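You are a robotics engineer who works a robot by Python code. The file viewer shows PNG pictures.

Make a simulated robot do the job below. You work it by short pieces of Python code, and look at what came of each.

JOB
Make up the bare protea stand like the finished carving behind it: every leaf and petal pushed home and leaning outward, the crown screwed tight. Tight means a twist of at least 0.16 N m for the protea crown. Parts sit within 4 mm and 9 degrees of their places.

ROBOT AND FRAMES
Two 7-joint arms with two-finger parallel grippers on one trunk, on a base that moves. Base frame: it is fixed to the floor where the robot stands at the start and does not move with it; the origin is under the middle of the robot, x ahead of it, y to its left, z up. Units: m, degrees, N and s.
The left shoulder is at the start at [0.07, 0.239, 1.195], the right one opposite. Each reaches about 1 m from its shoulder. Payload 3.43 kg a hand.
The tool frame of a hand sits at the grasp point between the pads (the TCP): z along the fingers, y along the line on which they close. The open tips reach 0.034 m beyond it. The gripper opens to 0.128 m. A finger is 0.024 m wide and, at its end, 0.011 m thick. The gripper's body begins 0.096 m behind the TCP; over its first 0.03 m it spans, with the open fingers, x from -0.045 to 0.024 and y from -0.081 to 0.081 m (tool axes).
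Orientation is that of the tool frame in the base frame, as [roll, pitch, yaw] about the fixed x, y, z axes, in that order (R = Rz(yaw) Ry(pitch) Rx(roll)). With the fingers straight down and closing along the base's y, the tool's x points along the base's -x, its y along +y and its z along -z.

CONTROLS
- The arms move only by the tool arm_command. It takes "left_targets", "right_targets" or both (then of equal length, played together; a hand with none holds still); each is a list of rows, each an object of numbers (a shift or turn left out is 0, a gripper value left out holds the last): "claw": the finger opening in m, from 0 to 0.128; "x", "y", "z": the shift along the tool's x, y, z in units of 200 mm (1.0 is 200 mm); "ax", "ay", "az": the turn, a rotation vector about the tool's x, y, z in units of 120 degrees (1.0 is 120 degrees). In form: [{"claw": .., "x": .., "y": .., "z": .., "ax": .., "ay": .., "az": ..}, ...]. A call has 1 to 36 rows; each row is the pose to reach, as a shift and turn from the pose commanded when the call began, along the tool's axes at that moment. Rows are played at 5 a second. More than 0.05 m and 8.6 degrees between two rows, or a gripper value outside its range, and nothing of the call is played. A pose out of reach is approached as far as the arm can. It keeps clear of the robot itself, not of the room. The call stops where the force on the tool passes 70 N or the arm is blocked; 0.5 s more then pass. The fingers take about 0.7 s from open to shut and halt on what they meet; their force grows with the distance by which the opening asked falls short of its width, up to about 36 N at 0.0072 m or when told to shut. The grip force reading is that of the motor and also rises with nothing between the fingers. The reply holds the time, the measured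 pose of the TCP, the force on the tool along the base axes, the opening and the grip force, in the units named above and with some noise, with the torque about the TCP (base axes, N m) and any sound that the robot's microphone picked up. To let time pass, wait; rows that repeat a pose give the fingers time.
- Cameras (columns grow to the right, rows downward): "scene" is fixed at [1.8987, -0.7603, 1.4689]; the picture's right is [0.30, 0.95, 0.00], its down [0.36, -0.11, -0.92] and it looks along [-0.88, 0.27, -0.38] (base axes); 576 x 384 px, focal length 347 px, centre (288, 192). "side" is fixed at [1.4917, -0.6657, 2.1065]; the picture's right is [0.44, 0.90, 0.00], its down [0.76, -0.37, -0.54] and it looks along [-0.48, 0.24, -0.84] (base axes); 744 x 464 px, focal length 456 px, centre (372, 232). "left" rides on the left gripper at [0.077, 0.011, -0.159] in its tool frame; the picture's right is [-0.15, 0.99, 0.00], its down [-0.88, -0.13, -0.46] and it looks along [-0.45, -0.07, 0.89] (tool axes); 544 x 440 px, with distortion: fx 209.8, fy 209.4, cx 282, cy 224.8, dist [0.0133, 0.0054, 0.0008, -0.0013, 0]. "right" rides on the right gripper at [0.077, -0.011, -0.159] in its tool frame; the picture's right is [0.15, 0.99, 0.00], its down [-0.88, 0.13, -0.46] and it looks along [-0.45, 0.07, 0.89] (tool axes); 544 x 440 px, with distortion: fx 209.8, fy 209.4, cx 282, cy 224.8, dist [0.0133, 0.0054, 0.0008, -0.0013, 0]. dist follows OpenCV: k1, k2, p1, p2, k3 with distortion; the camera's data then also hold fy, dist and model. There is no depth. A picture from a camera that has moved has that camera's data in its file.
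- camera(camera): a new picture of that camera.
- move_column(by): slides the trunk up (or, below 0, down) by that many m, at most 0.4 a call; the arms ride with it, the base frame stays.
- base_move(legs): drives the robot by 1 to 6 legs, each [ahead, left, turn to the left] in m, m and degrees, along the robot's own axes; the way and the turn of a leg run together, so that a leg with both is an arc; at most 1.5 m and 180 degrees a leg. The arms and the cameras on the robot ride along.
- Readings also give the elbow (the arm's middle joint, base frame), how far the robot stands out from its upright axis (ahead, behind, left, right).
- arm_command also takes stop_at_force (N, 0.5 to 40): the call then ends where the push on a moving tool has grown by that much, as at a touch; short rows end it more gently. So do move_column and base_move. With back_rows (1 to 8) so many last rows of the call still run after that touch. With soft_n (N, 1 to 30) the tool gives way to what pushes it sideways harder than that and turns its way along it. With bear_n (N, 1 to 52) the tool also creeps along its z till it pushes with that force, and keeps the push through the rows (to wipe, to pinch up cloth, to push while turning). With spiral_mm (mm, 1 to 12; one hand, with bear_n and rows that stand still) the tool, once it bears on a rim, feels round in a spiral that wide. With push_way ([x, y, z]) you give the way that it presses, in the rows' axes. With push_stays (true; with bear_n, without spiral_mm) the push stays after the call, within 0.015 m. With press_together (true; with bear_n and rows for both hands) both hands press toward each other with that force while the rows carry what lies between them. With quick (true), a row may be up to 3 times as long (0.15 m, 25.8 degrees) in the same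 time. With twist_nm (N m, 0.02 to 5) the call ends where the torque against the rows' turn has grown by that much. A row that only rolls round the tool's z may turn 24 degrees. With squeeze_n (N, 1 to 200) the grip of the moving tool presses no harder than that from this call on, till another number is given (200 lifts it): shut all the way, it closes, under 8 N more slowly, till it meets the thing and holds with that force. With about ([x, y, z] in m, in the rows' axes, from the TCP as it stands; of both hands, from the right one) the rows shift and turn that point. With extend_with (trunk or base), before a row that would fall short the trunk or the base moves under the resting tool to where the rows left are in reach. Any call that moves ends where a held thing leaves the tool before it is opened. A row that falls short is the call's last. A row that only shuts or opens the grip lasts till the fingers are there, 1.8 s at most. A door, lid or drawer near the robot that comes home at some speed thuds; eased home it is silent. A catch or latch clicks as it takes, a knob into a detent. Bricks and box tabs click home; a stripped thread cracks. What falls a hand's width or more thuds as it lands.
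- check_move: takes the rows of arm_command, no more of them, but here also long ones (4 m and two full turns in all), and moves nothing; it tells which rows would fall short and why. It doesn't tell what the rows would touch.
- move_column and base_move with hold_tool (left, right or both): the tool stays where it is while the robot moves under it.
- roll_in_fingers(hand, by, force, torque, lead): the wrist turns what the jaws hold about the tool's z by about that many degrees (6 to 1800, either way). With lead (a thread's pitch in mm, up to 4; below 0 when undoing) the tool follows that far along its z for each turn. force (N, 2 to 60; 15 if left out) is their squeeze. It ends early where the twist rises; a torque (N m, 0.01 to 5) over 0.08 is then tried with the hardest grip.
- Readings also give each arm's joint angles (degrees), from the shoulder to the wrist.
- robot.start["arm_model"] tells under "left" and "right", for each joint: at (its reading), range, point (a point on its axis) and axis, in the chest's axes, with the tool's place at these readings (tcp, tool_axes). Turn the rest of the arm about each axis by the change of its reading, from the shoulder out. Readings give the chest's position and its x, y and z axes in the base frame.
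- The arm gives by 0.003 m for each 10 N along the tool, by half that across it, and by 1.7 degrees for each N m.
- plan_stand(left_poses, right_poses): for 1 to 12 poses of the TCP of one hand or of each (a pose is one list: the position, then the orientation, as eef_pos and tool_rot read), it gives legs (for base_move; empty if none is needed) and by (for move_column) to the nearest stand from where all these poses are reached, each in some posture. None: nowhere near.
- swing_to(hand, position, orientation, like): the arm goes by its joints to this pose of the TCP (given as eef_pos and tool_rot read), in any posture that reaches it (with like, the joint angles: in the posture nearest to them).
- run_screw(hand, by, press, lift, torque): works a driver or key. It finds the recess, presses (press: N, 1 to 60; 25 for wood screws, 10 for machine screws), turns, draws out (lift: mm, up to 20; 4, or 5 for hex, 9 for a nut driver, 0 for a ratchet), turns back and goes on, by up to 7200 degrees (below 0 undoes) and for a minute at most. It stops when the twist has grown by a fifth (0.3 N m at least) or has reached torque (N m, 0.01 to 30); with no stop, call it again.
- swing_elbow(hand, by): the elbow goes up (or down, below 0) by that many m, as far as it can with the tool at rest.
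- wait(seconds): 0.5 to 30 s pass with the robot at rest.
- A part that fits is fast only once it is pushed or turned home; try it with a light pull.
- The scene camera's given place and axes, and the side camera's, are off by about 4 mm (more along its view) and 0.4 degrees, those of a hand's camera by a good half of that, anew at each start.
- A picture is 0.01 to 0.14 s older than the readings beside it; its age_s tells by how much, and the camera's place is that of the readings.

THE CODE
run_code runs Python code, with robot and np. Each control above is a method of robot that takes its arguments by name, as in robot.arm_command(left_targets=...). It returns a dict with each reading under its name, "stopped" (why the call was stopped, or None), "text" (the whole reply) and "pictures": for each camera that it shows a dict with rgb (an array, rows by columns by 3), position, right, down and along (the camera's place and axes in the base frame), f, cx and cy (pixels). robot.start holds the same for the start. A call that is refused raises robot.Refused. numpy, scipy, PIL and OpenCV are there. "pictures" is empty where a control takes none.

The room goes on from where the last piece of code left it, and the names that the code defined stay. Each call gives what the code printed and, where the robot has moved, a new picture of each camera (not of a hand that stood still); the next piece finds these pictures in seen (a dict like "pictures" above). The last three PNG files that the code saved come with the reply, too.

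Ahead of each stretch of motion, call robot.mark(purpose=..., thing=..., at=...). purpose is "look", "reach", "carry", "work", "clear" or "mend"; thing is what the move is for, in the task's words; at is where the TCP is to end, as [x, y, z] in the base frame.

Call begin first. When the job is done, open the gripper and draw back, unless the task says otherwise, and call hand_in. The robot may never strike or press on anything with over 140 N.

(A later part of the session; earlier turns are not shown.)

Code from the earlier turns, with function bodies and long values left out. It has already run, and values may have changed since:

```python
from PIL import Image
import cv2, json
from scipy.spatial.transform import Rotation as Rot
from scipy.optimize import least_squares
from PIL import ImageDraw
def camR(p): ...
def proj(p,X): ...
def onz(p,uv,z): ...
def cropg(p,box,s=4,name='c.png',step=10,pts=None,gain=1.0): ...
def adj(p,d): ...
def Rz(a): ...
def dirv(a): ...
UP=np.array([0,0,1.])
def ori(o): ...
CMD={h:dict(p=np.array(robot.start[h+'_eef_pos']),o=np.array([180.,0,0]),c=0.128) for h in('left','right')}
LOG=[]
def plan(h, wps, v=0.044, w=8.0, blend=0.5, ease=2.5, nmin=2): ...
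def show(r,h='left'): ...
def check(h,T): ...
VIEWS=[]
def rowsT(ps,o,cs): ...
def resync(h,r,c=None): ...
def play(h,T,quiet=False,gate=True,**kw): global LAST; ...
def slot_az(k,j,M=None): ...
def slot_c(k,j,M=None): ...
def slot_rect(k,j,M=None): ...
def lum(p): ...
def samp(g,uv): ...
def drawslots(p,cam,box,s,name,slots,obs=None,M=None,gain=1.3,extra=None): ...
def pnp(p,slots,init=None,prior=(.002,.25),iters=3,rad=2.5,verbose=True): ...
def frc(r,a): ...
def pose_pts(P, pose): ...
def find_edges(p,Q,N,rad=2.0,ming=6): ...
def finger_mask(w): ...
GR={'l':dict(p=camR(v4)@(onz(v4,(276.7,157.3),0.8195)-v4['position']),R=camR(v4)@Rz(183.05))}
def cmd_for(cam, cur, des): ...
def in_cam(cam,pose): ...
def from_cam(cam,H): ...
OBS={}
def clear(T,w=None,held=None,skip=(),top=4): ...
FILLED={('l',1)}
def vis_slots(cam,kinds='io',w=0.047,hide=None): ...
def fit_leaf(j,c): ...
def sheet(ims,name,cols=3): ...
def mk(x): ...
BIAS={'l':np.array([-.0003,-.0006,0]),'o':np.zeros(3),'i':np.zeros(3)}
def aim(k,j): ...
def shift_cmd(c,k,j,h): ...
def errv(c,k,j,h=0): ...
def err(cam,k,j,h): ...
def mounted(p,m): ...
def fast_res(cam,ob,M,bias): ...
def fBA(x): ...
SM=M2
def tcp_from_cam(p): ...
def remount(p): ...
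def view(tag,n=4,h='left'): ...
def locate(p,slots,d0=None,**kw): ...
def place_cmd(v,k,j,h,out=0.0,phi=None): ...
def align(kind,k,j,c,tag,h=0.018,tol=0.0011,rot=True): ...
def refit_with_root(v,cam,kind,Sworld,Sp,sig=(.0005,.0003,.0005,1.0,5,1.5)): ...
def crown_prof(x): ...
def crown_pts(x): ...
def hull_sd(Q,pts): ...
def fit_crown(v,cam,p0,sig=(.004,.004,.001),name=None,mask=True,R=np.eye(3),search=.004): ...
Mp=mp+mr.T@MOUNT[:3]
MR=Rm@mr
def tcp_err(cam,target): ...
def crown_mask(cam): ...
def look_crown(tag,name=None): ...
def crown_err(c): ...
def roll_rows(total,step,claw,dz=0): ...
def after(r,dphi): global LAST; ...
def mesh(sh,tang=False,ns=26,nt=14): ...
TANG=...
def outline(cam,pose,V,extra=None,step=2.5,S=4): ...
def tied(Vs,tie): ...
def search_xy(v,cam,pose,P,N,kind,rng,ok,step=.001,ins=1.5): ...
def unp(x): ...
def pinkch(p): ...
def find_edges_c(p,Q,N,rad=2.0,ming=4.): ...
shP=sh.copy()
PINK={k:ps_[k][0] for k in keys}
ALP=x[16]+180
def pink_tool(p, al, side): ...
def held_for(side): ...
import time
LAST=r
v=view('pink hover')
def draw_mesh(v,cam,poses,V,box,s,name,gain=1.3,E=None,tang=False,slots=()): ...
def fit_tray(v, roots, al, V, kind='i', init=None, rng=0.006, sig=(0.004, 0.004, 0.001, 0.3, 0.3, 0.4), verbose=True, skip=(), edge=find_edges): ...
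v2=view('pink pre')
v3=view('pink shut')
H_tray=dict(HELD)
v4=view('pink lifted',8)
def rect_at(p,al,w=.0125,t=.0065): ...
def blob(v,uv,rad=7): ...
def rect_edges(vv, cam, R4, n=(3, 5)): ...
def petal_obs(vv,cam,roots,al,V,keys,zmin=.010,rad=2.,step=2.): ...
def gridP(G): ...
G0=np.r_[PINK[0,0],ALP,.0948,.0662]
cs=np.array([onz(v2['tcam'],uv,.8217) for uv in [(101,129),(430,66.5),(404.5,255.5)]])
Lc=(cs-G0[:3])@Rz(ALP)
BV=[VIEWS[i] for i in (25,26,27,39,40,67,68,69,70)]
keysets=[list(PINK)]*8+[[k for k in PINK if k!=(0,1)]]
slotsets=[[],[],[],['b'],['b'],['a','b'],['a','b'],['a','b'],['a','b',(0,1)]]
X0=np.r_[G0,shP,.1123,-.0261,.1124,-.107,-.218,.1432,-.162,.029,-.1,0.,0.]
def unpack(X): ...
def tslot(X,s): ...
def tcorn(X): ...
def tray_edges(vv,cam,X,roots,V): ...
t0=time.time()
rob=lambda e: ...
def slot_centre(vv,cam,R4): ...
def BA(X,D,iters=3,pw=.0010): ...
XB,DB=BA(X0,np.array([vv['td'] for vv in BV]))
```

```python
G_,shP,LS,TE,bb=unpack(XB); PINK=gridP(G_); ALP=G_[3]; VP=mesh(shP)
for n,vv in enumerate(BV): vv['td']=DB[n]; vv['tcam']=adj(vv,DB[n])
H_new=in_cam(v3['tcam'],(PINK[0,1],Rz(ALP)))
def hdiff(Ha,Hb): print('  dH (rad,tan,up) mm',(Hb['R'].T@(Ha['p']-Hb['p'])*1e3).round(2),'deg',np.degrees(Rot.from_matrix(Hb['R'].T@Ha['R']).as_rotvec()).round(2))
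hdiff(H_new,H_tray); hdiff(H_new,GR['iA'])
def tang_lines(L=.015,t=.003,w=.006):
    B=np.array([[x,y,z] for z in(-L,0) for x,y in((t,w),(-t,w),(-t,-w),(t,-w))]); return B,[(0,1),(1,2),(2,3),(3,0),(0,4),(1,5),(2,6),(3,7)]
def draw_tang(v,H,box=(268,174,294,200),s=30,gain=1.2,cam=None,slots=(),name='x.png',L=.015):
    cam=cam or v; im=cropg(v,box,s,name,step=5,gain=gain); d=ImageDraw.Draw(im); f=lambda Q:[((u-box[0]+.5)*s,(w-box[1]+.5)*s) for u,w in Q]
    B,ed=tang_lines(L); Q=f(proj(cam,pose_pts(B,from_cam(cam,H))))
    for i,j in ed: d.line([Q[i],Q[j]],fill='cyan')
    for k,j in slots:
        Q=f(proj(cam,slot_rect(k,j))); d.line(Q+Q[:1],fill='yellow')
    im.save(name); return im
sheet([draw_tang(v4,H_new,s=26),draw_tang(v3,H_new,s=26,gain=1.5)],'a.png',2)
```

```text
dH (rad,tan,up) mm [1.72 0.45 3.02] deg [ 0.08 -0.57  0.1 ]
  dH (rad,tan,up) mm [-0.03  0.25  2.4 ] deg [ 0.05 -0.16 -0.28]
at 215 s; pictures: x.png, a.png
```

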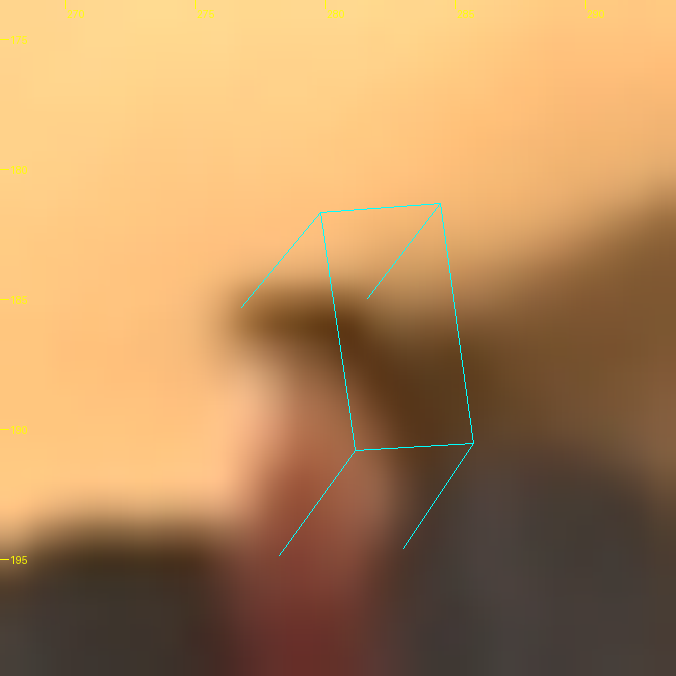

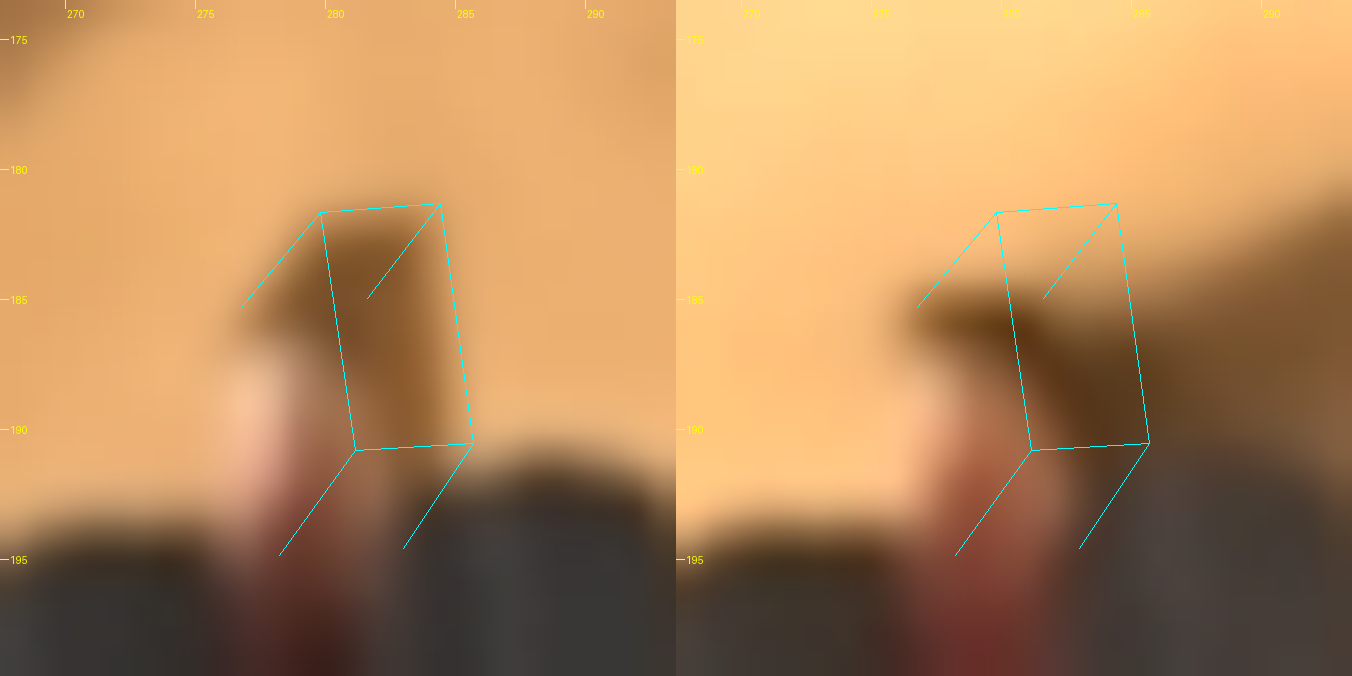

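```python
def along_ray(H,d): return dict(p=H['p']*(1+d/np.linalg.norm(H['p'])),R=H['R'])
HELD=along_ray(H_new,.0007); HELD['p']=HELD['p']+HELD['R']@np.array([-.0002,0,0])
MESH={'i':VP}
def hide_mask(cam,held=None,grow=3):
    m=np.zeros((440,544),np.uint8)
    def add(W):
        if ((W-cam['position'])@camR(cam)[2]).min()>.02: cv2.fillConvexPoly(m,cv2.convexHull(np.clip(proj(cam,W),-2000,2000).round().astype(np.int32)),1)
    add(OBS['crown'])
    for k,j in FILLED:
        if k!='l':
            W=pose_pts(MESH[k].reshape(-1,3),(slot_c(k,j),Rz(slot_az(k,j)))).reshape(MESH[k].shape)
            for i in range(0,len(W)-1,5): add(W[i:i+6].reshape(-1,3))
    if held:
        W=pose_pts(MESH[held].reshape(-1,3),from_cam(cam,HELD)).reshape(MESH[held].shape)
        for i in range(0,len(W)-1,5): add(W[i:i+6].reshape(-1,3))
        add(pose_pts(TANG.reshape(-1,3),from_cam(cam,HELD)))
    return cv2.dilate(m,np.ones((grow,grow),np.uint8))
def look2(k,j,h,tag,name=None,n=5,held=True,d0=None):
    v=view(tag,n); sl=vis_slots(v,w=v['w'],hide=hide_mask(v,k if held else None,5)); c=locate(v,sl,d0=d0,verbose=False)
    sl=vis_slots(c,w=v['w'],hide=hide_mask(c,k if held else None,3)); c=pnp(v,sl,init=v['d'],prior=(.0012,.1)); v['sl']=sl; print('   slots',''.join(f'{a}{b} ' for a,b in sl),end='')
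    if held: err(c,k,j,h)
    if name:
        drawslots(v,c,(190,110,370,290),4,'x.png',sl+[(k,j)],obs=v['ob'],gain=1.4)
        sheet([Image.open('x.png').copy(),draw_tang(v,HELD,box=(262,166,302,206),s=18,gain=1.5,cam=c,slots=[(k,j)])],name,2)
    return v,c
j=3; a=slot_az('i',j)
pt,ot=place_cmd(v4,'i',j,.028,phi=251); print(pt,ot)
top=np.r_[(pt+.005*dirv(a))[:2],1.235]
T=plan('left',[([.86,-.58,1.14],[272,0,-13.9],0),([.75,-.24,1.225],[262,0,-13.9],0),(top,ot,0),(pt,ot,0)])
def clear_held(T,k,skip=()):
    Hc=Mp+MR.T@HELD['p']+np.r_[MESH[k][::2,::3].reshape(-1,3),TANG[0]]@(MR.T@HELD['R']).T
    out={}
    for t in T:
        W=t[:3]+Hc@ori(t[3:6]).T
        for n,P in OBS.items():
            if n in skip: continue
            Q=P[np.abs(P-t[:3]).max(1)<.2]
            if len(Q): out[n]=min(out.get(n,9),np.linalg.norm(Q[:,None]-W[None],axis=2).min())
    print('part clearance mm',[(n,round(d*1e3)) for n,d in sorted(out.items(),key=lambda kv:kv[1])[:3]]); return min(out.values())
clear(T,w=.005); clear_held(T,'i'); print(len(T),check('left',T))
```

```text
[0.5333 0.0336 1.1287] [251.4442  -0.0426 -13.7777]
clearance mm [('crown/finger', 26), ('stand/finger', 75), ('pink(0, 0)/finger', 77), ('pink(1, 1)/finger', 83)]
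part clearance mm [('crown', 6), ('stand', 15), ('pink(1, 2)', 58)]
27 every row is in reach
at 215 s; pictures: scene, side
```

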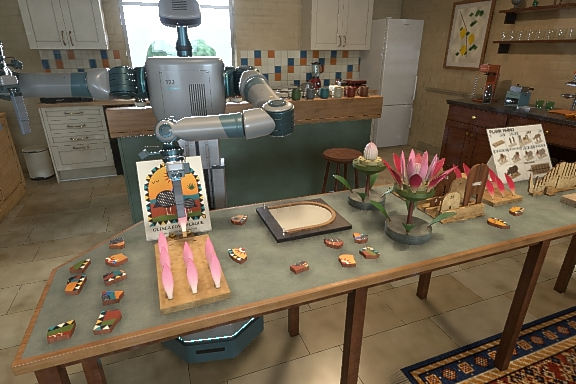

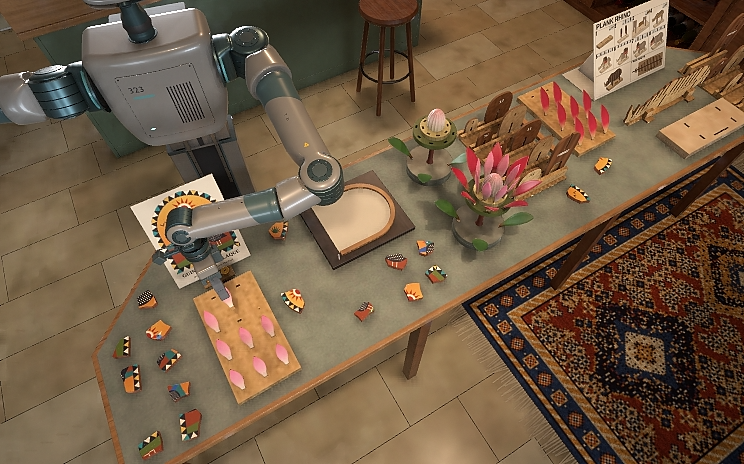

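```python
top=np.r_[(pt+.016*dirv(a))[:2],1.25]
T=plan('left',[([.86,-.58,1.14],[272,0,-13.9],0),([.75,-.24,1.235],[262,0,-13.9],0),(top,ot,0),(pt+.03*UP+.002*dirv(a),ot,0),(pt,ot,0)])
clear(T,w=.005); 
if clear_held(T,'i')>.007:
    r=play('left',T); v5,c5=look2('i',j,.028,'pink over','a.png')
```

```text
clearance mm [('crown/finger', 26), ('stand/finger', 75), ('pink(0, 0)/finger', 77), ('pink(1, 1)/finger', 83)]
part clearance mm [('crown', 6), ('stand', 15), ('pink(1, 2)', 58)]
at 215 s; pictures: none, as the robot has not moved
```

```python
clear_held(T[-1:],'i'); clear_held(T[:-4],'i'); print(np.linalg.norm(OBS['crown'][:,:2]-SM['c'],axis=1).max())
pt=pt+.001*dirv(a)
T=plan('left',[([.86,-.58,1.14],[272,0,-13.9],0),([.75,-.24,1.235],[262,0,-13.9],0),(top,ot,0),(pt+.03*UP+.003*dirv(a),ot,0),(pt,ot,0)])
r=play('left',T); v5,c5=look2('i',j,.028,'pink over','a.png')
```

```text
part clearance mm [('crown', 6), ('stand', 15)]
part clearance mm [('pink(1, 2)', 58), ('crown', 62), ('pink(0, 0)', 63)]
0.029840757570661753
t 221.6 stop: None | p [0.5325, 0.0366, 1.1267] o [251.32  -0.2  -13.4 ] F [0.2, 0.0, -0.3] T [0.01, 0.02, 0.01] w 0.0048 g 35.7 
   q [93.6, 131.7, -86.9, 99.7, -82.1, 86.4, -132.8] elbow [0.192, -0.115, 1.3205]
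    ["left joints allow a turn about the tool's z of: [40.0, -360.0]"]
pnp 32 pts rms 0.1 med 0.06 bias -0.25 d [ 0.78  1.14 -0.53  0.04 -0.02 -0.01]
   slots i4 i5 i6 o4 o5 o6   to go (rad,tan,up) mm [1.76 3.85 2.48] turn [-0.27  0.12  0.  ]
at 222 s; pictures: scene, left, side, x.png, a.png
```

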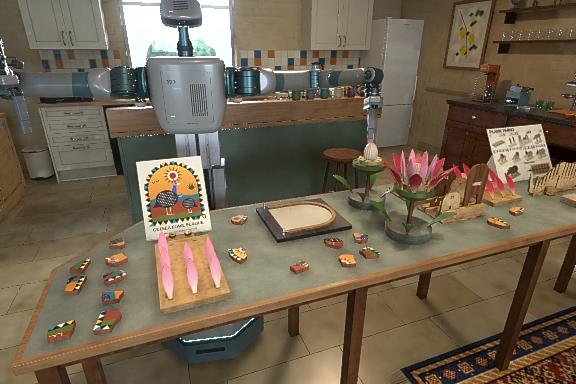

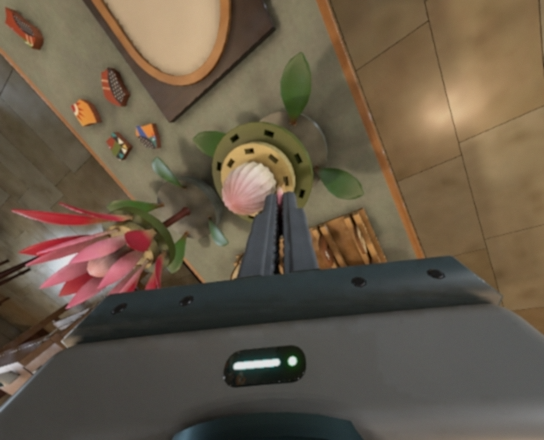

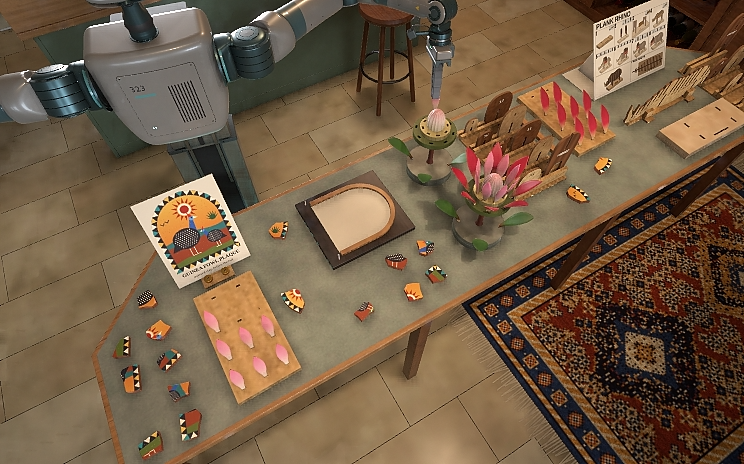

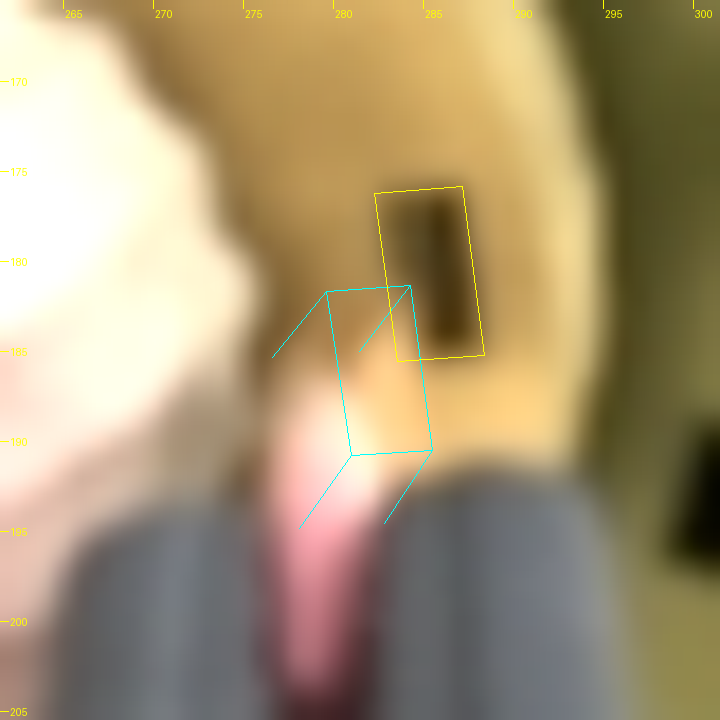

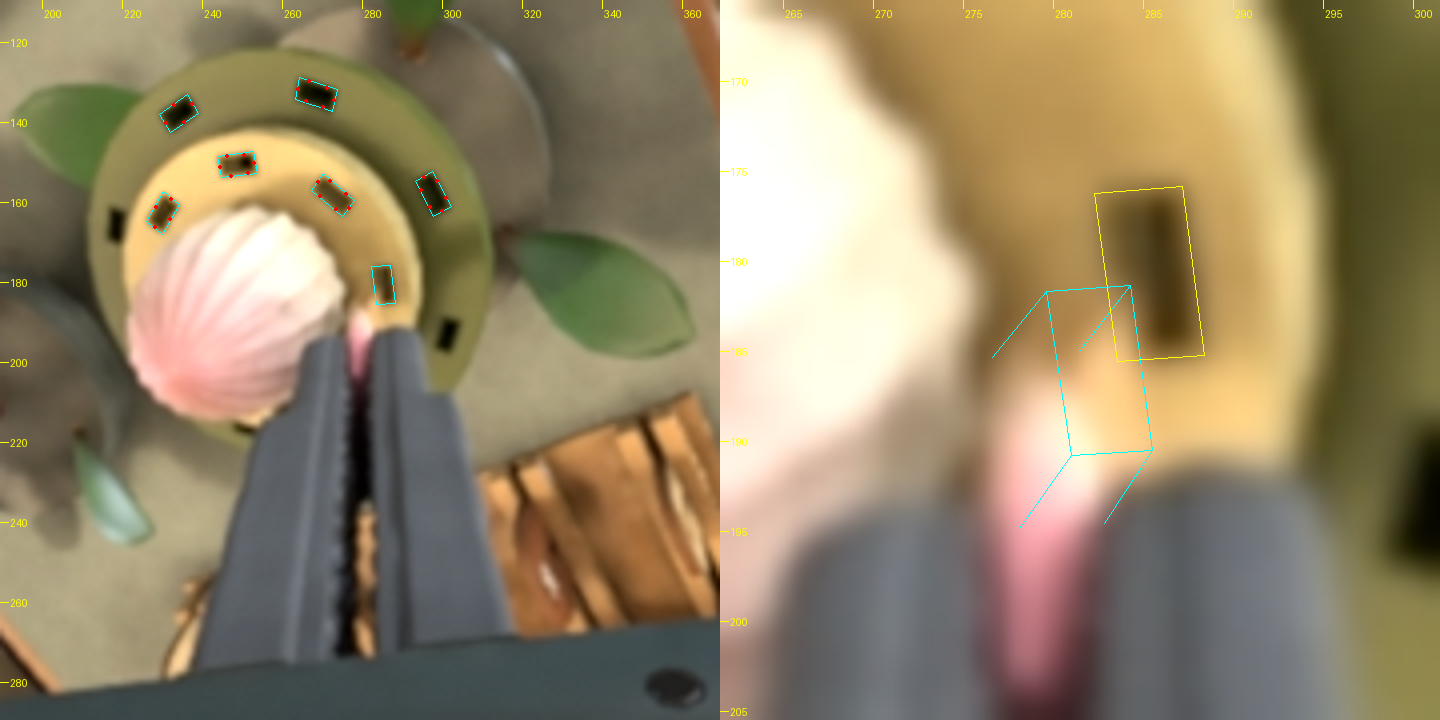

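```python
def align2(k,j,c,tag,h=0.018,tol=0.0011,rot=True,name=None):
    for it in range(3):
        if it==0 and rot: pt,ot=cmd_for(c,from_cam(c,HELD),(aim(k,j)+h*UP,Rz(slot_az(k,j))))
        else: pt,ot=shift_cmd(c,k,j,h-.0007*it),CMD['left']['o']
        p0=CMD['left']['p']; n=max(2,int(np.ceil(abs(p0[2]-pt[2])/.007)))
        T=np.array([np.r_[pt[:2],p0[2]+(pt[2]-p0[2])*(i+1)/n,ot,0] for i in range(n)])
        r=play('left',T,quiet=True,gate=False); v,c=look2(k,j,h,tag,name=name)
        if np.linalg.norm(errv(c,k,j)[:2])<tol*(1.4+.4*it): break
    return v,c
v6,c6=align2('i',j,c5,'pink',name='a.png')
```

```text
pnp 32 pts rms 0.09 med 0.04 bias -0.25 d [ 1.32  2.3  -0.1   0.05 -0.03 -0.  ]
   slots i4 i5 i6 o4 o5 o6   to go (rad,tan,up) mm [ 1.04  0.08 -1.41] turn [ 0.19 -0.4   0.05]
at 223 s; pictures: scene, left, side, x.png, a.png
```

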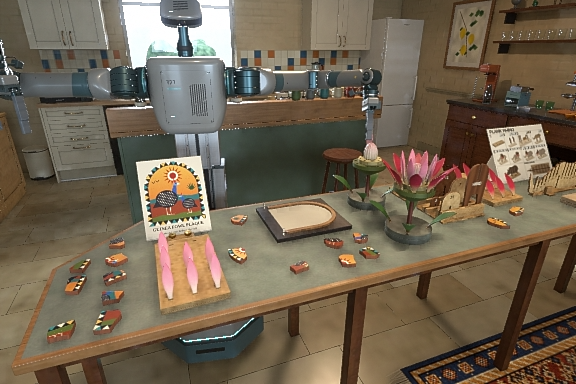

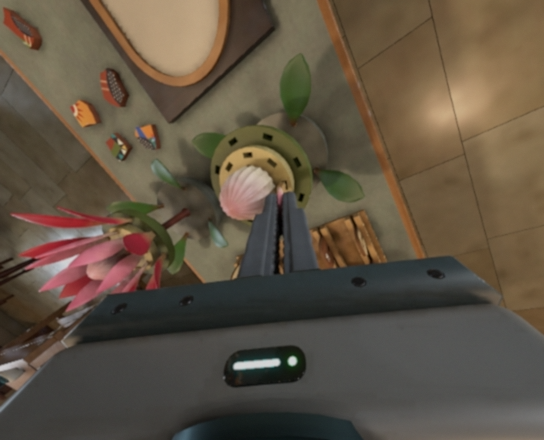

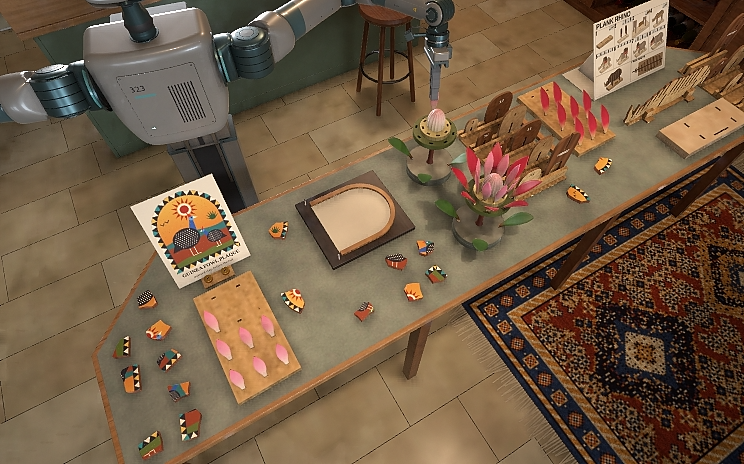

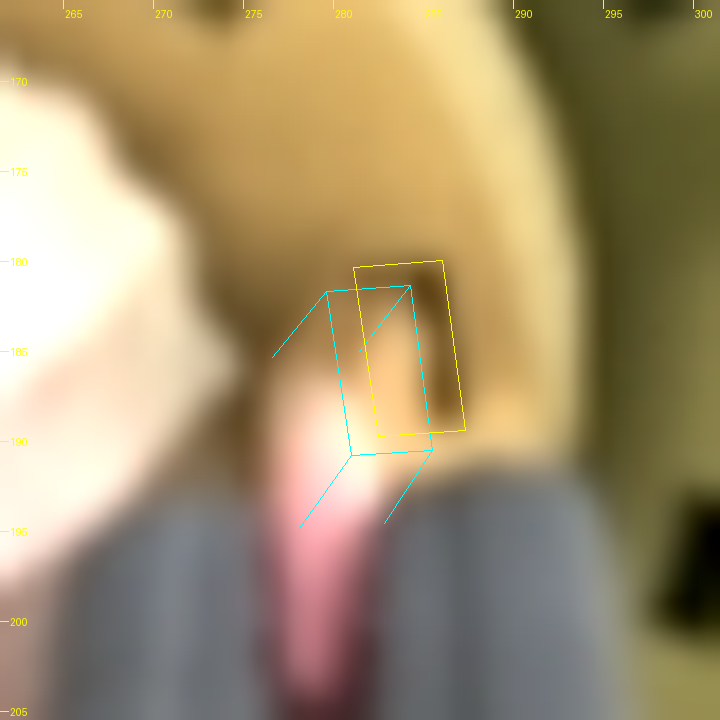

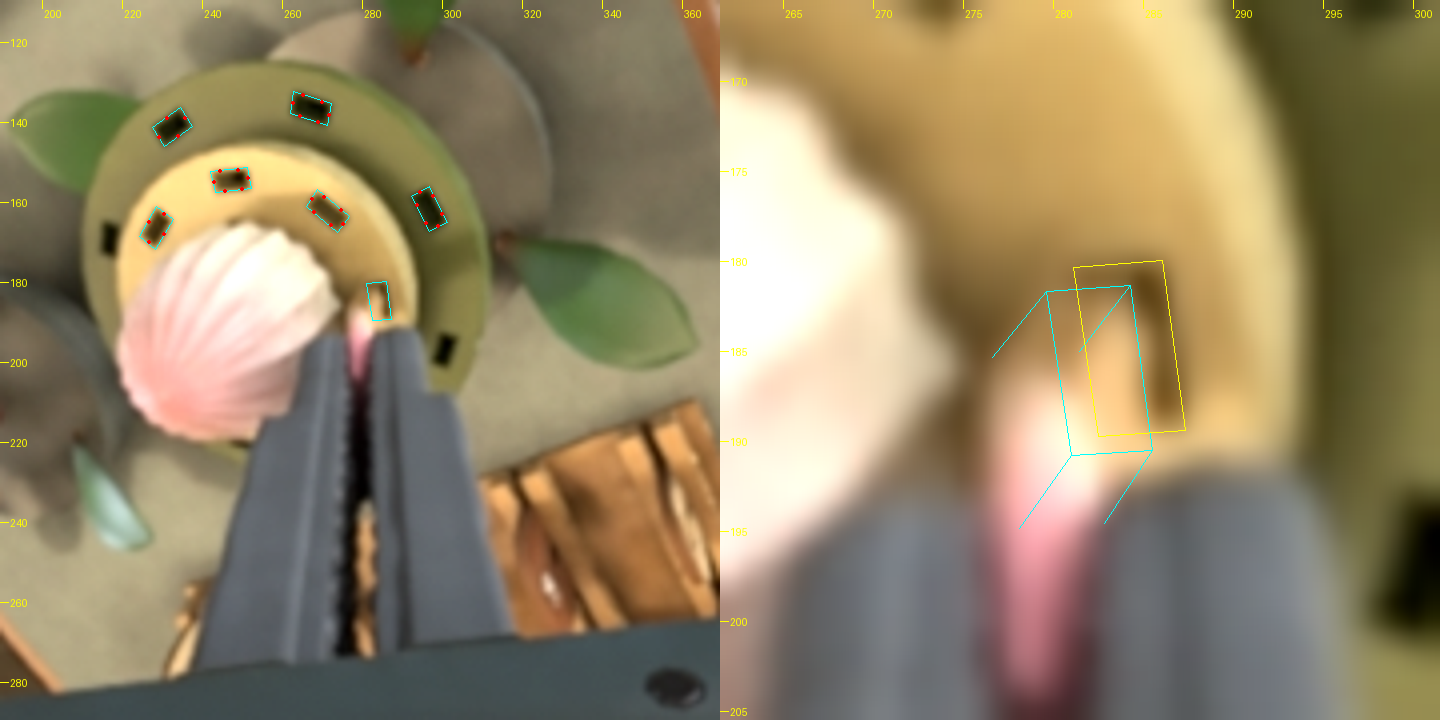

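```python
def enter2(k,j,c,tag,h1=0.005,f=2.5,name=None):
    a=slot_az(k,j); e=errv(c,k,j); h0=-e[2]; top=shift_cmd(c,k,j,h0); o=CMD['left']['o']; n=int(np.ceil((h0-h1)/.003))
    r=play('left',rowsT([top-.001*UP]+[top-(h0-h1)*(i+1)/n*UP for i in range(n)],o,[0]*(n+1)),stop_at_force=f,quiet=True); print('enter:',(r['stopped'] or '')[:18],end=' '); frc(r,a)
    v,c=look2(k,j,0,tag,name=name); return r,v,c
BIAS['i']=np.array([.0002,0,0])
r,v7,c7=enter2('i',j,c6,'pink',name='a.png')
```

```text
enter: stopped in row 6 ( F(rad,tan,up) [-0.1 -1.1  0.5] T [-0.13 -0.01  0.01]
pnp 32 pts rms 0.1 med 0.05 bias -0.26 d [ 1.38  2.34  0.32  0.04 -0.05  0.02]
   slots i4 i5 i6 o4 o5 o6   to go (rad,tan,up) mm [ -0.28  -0.52 -13.2 ] turn [ 0.39 -0.32  0.1 ]
at 225 s; pictures: scene, left, side, x.png, a.png
```

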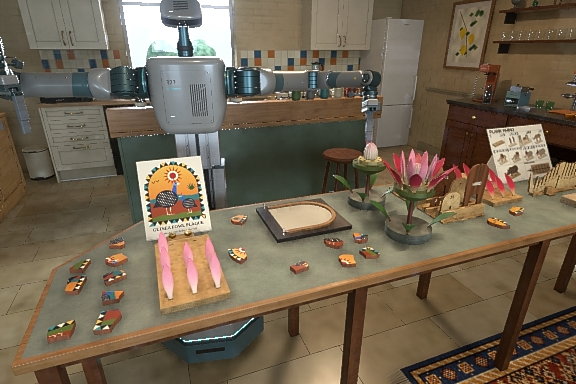

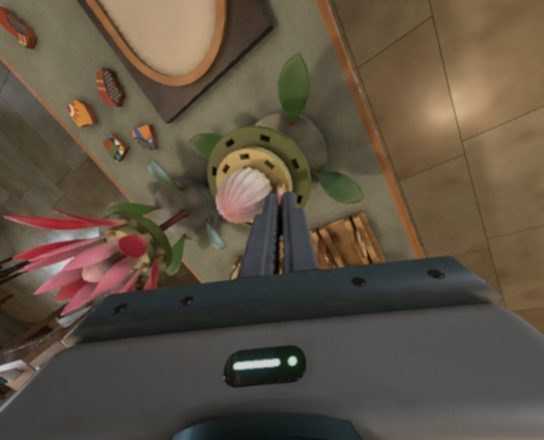

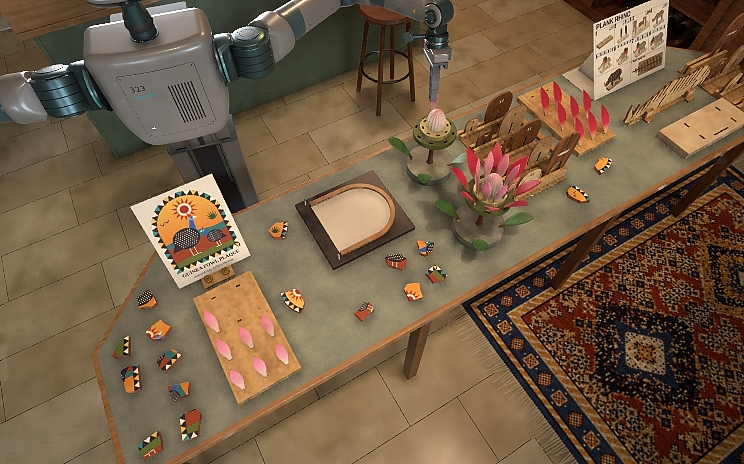

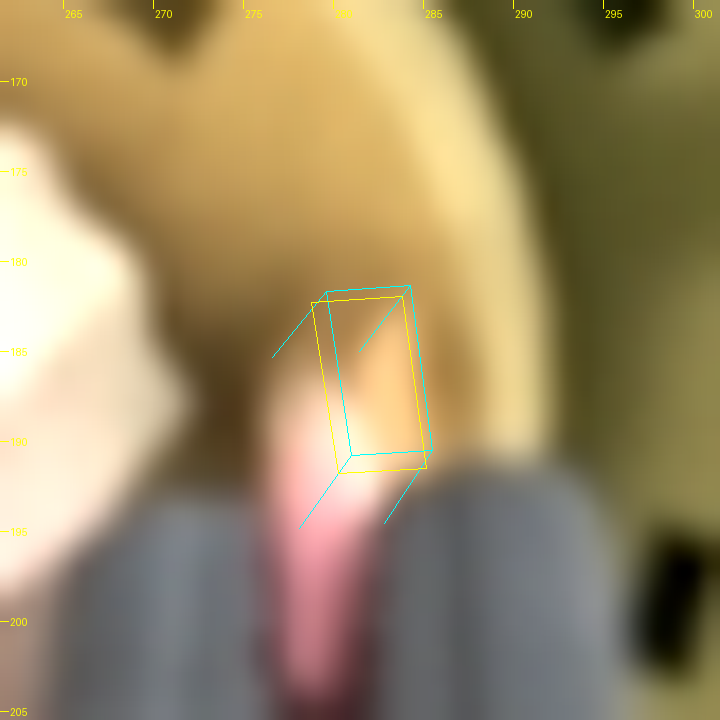

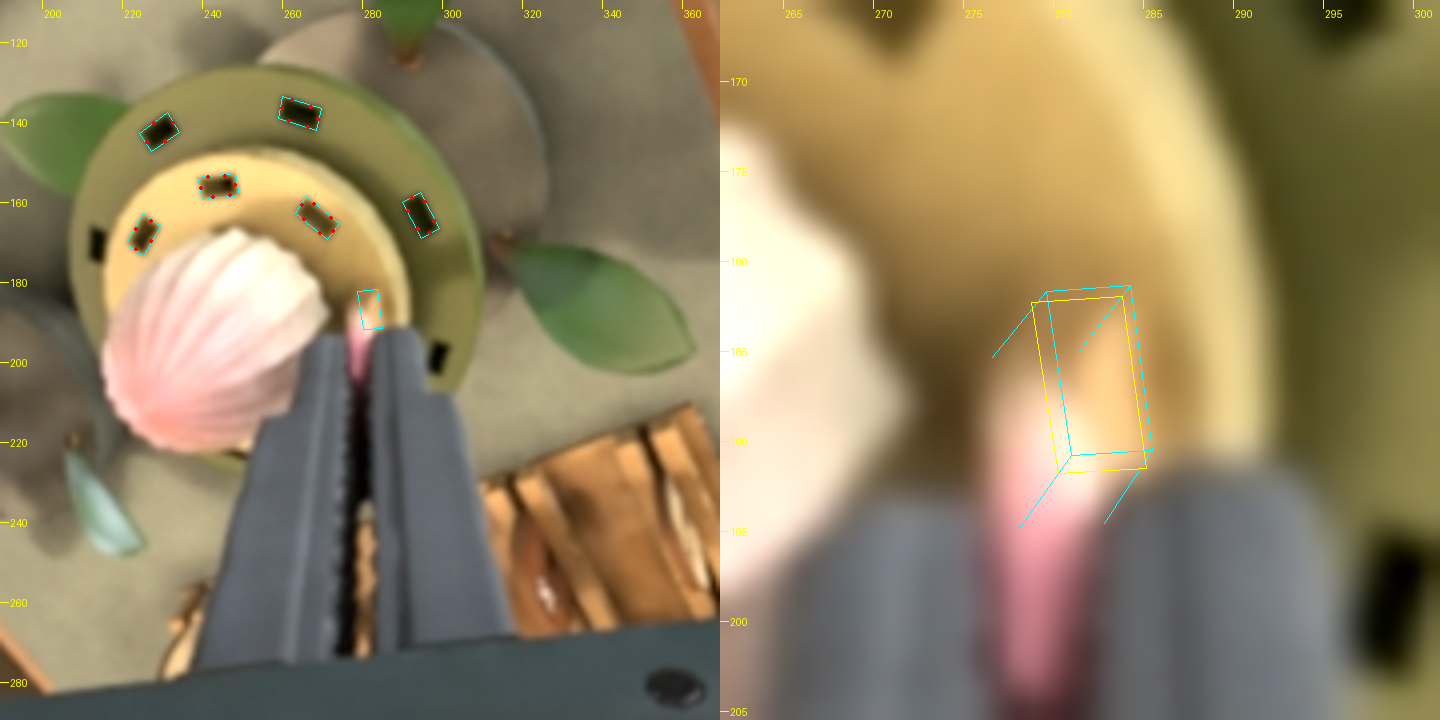

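```python
print(r['stopped'])
def nudge(k,j,d,down,f=3.,tag='pink',name=None,up=0.0003):
    a=slot_az(k,j); p=CMD['left']['p']+Rz(a)@np.r_[d,0]; n=int(np.ceil(down/.0025)); o=CMD['left']['o']
    r=play('left',rowsT([p+up*UP,p]+[p-down*(i+1)/n*UP for i in range(n)],o,[0]*(n+2)),stop_at_force=f,quiet=True); print('nudge:',(r['stopped'] or '')[:18],end=' '); frc(r,a)
    v,c=look2(k,j,0,tag,name=name); return r,v,c
r,v8,c8=nudge('i',j,[-.0003,-.0012],.008,name='a.png')
```

```text
stopped in row 6 (left hand): the force on the tool changed by as much as was asked; the commanded pose now lies on the row's line, as far along as the tool got
nudge: stopped in row 5 ( F(rad,tan,up) [-0.1 -0.1 -0.2] T [-0.03 -0.   -0.01]
pnp 32 pts rms 0.1 med 0.05 bias -0.24 d [ 1.2   2.86  0.06  0.05 -0.03  0.  ]
   slots i4 i5 i6 o4 o5 o6   to go (rad,tan,up) mm [  0.28   0.2  -12.34] turn [ 0.16 -0.33  0.1 ]
at 226 s; pictures: scene, side, x.png, a.png
```

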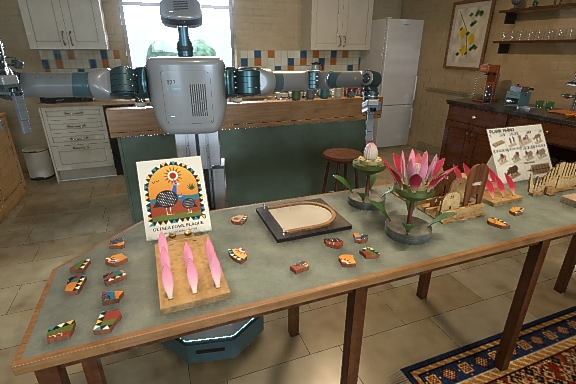

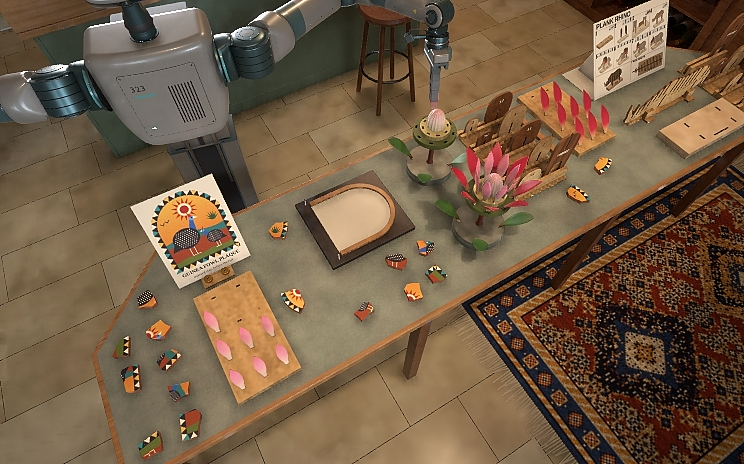

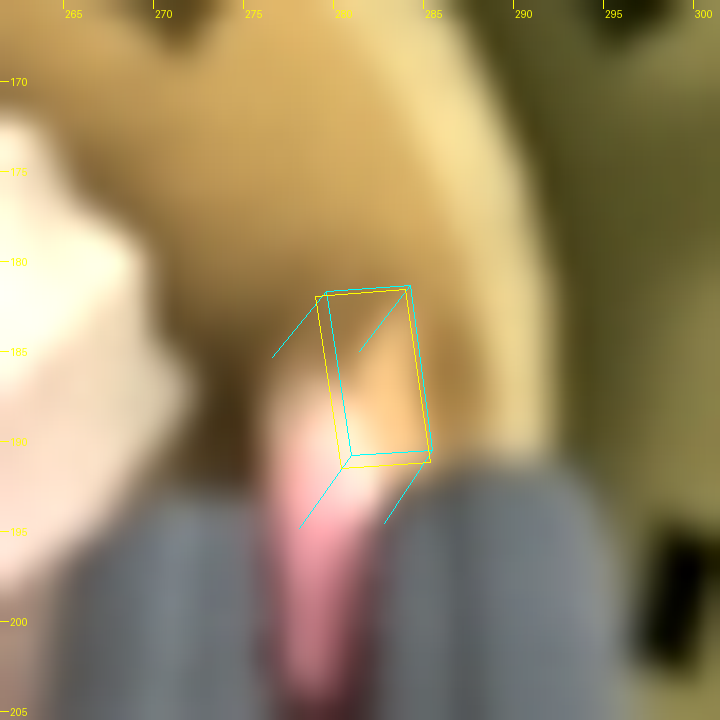

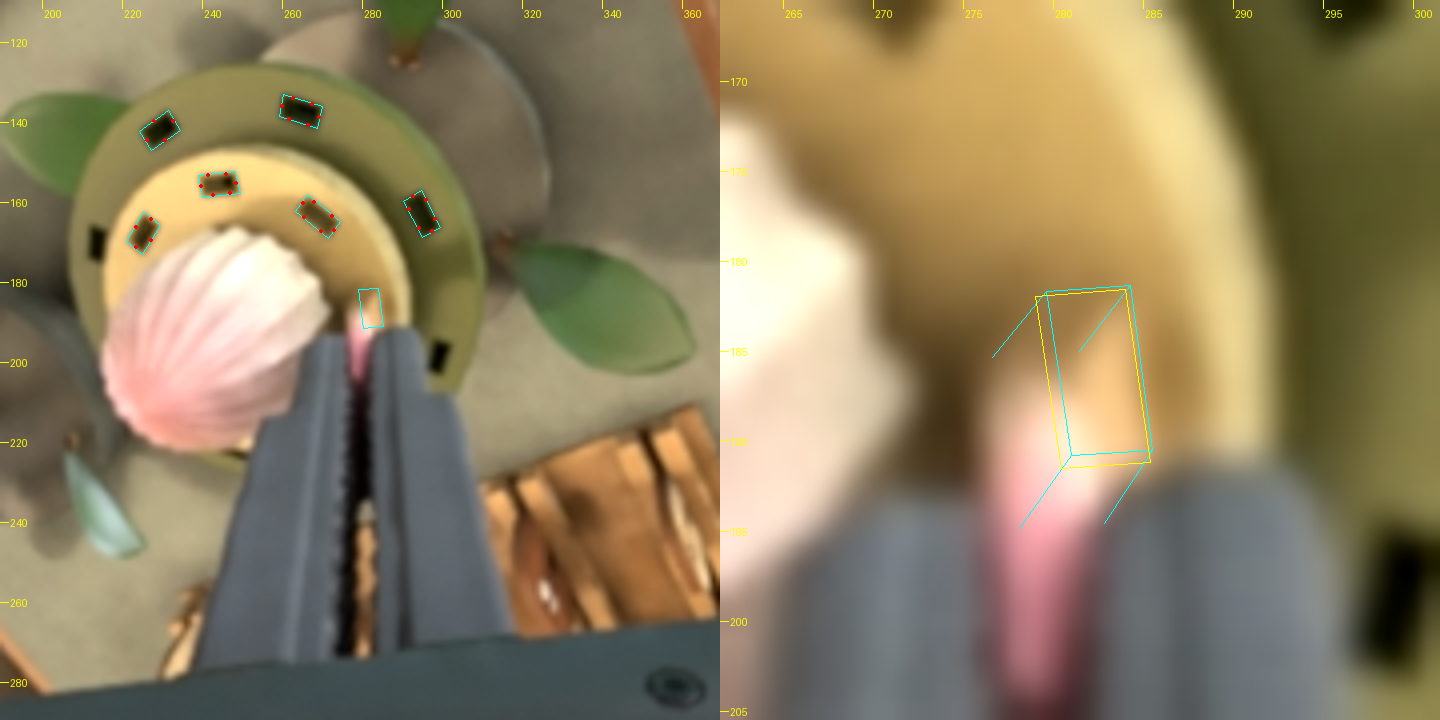

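```python
def step(k,j,d,tag='pink',name=None,n=2,hold=2):
    a=slot_az(k,j); p=CMD['left']['p']; D=Rz(a)@np.array(d); o=CMD['left']['o']
    r=play('left',rowsT([p+D*(i+1)/n for i in range(n)]+[p+D]*hold,o,[0]*(n+hold)),quiet=True,gate=False); print('step:',r['stopped'],(Rz(a).T@np.array(r.get('left_mean force',[0,0,0]))).round(2),end=' '); frc(r,a)
    v,c=look2(k,j,0,tag,name=name); return r,v,c
r,v9,c9=step('i',j,[0,0,-.0025],name='a.png')
```

```text
step: None [-0.64 -0.64  4.72] F(rad,tan,up) [-1.8  0.3  4. ] T [-0.08  0.2   0.02]
pnp 32 pts rms 0.1 med 0.06 bias -0.24 d [ 2.08  2.92 -0.24  0.05 -0.03 -0.  ]
   slots i4 i5 i6 o4 o5 o6   to go (rad,tan,up) mm [  0.09   0.07 -12.51] turn [ 0.37 -0.64  0.06]
at 227 s; pictures: scene, side, x.png, a.png
```

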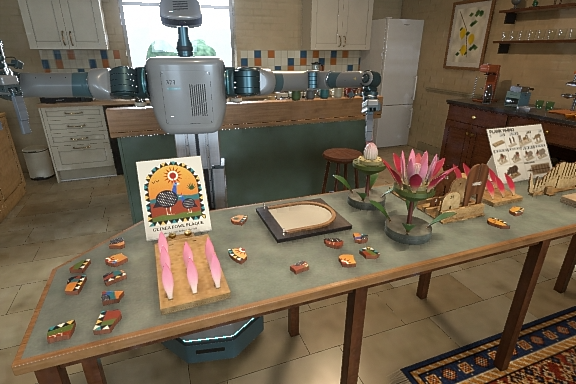

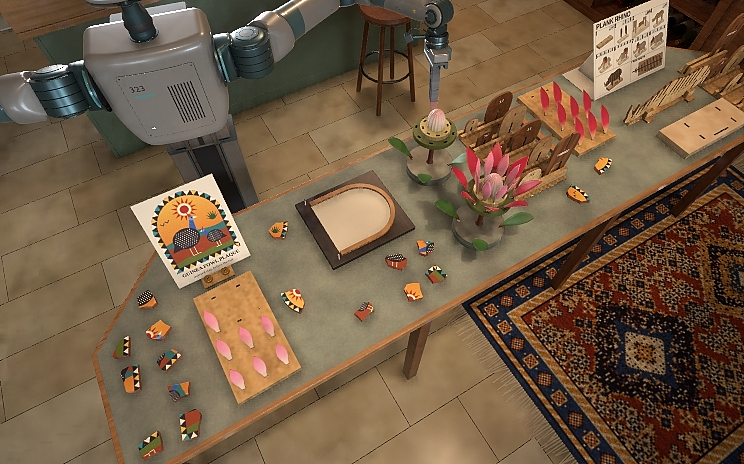

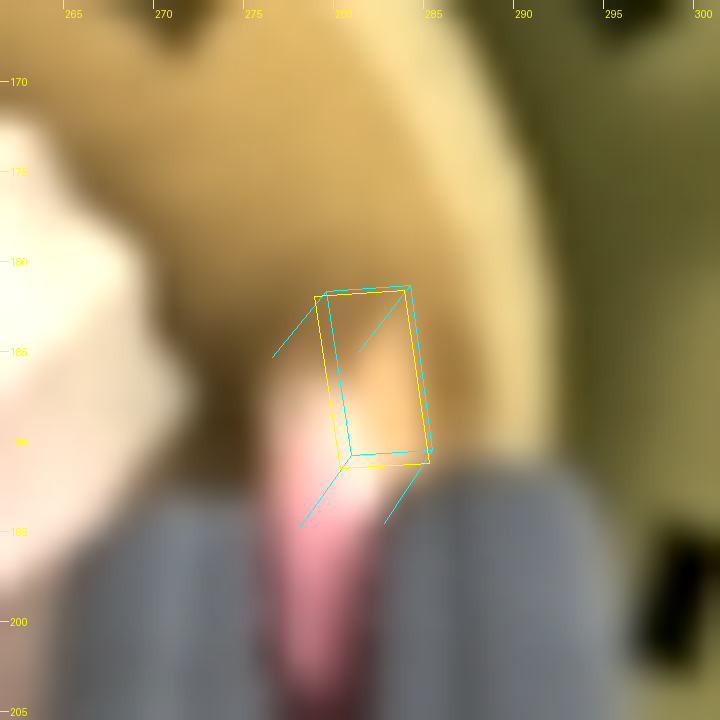

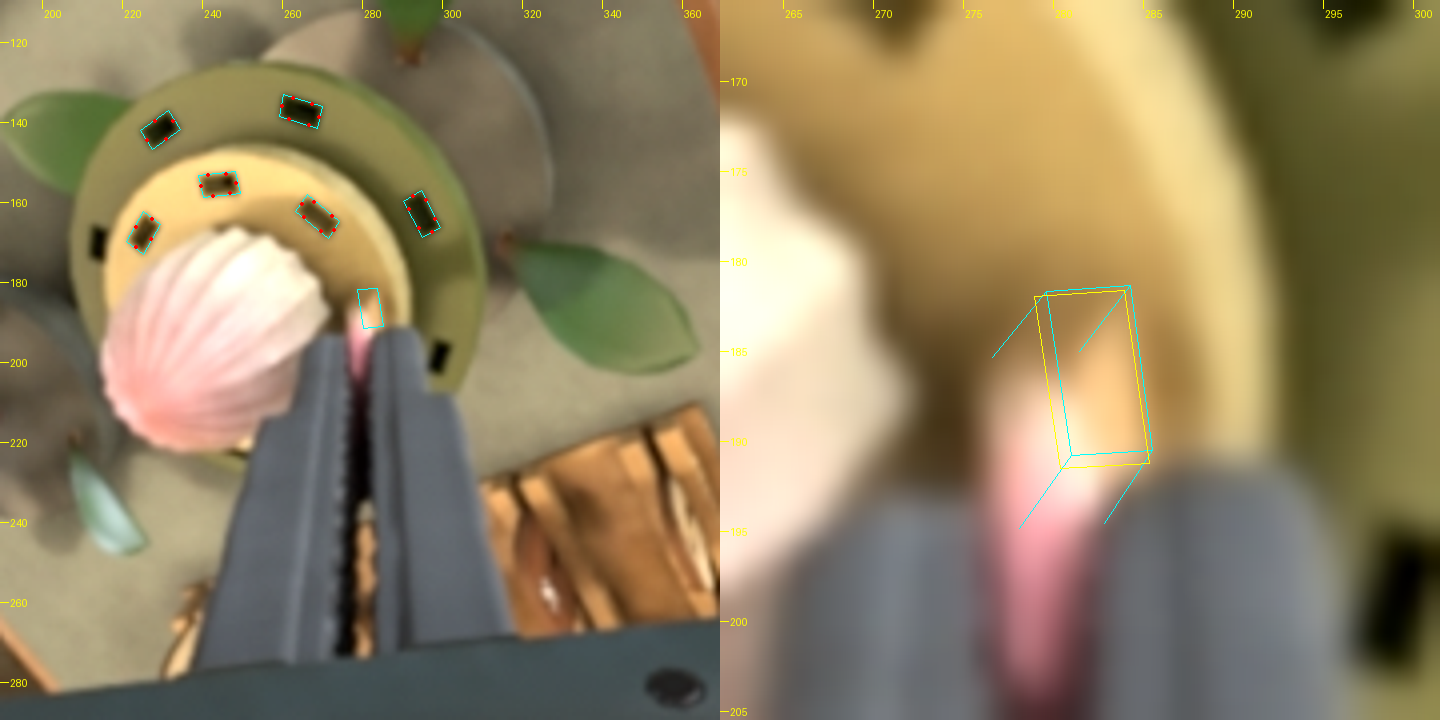

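```python
robot.mark(purpose='work',thing='pink petal',at=list(CMD['left']['p']-.012*UP))
def spiral(k,j,mm=2.5,f=14,tag='pink',name=None):
    global LAST
    a=slot_az(k,j); way=ori(CMD['left']['o']).T@(-UP); t0=LAST['time']
    r=robot.arm_command(left_targets=[dict(claw=0.0)],bear_n=f,spiral_mm=mm,push_way=[float(x) for x in way]); LAST=r; LOG.append(r); resync('left',r); show(r); frc(r,a); print('took',r['time']-t0)
    v,c=look2(k,j,0,tag,name=name); return r,v,c
r,v10,c10=spiral('i',j,name='a.png')
```

```text
t 245.6 stop: None | p [0.5293, 0.0305, 1.0984] o [251.94   1.31 -13.6 ] F [2.1, 3.7, 8.9] T [0.29, -0.33, 0.09] w 0.0048 g 35.6 
   q [91.1, 133.5, -91.5, 102.4, -82.7, 78.4, -132.3] elbow [0.1777, -0.1202, 1.3311]
    ["left joints allow a turn about the tool's z of: [40.0, -360.0]", 'the left tool went since the first touch: [0.0008, -0.0022, -0.0028]']
F(rad,tan,up) [-0.8 -4.2  8.9] T [-0.38  0.22  0.09]
took 18.599999999999994
pnp 34 pts rms 0.09 med 0.06 bias -0.22 d [-0.45  1.76  0.14  0.03 -0.    0.05]
   slots i4 i5 i6 o4 o5 o6   to go (rad,tan,up) mm [ 1.09 -0.08  3.01] turn [ 1.32  0.03 -0.66]
at 246 s; pictures: scene, left, side, x.png, a.png
```

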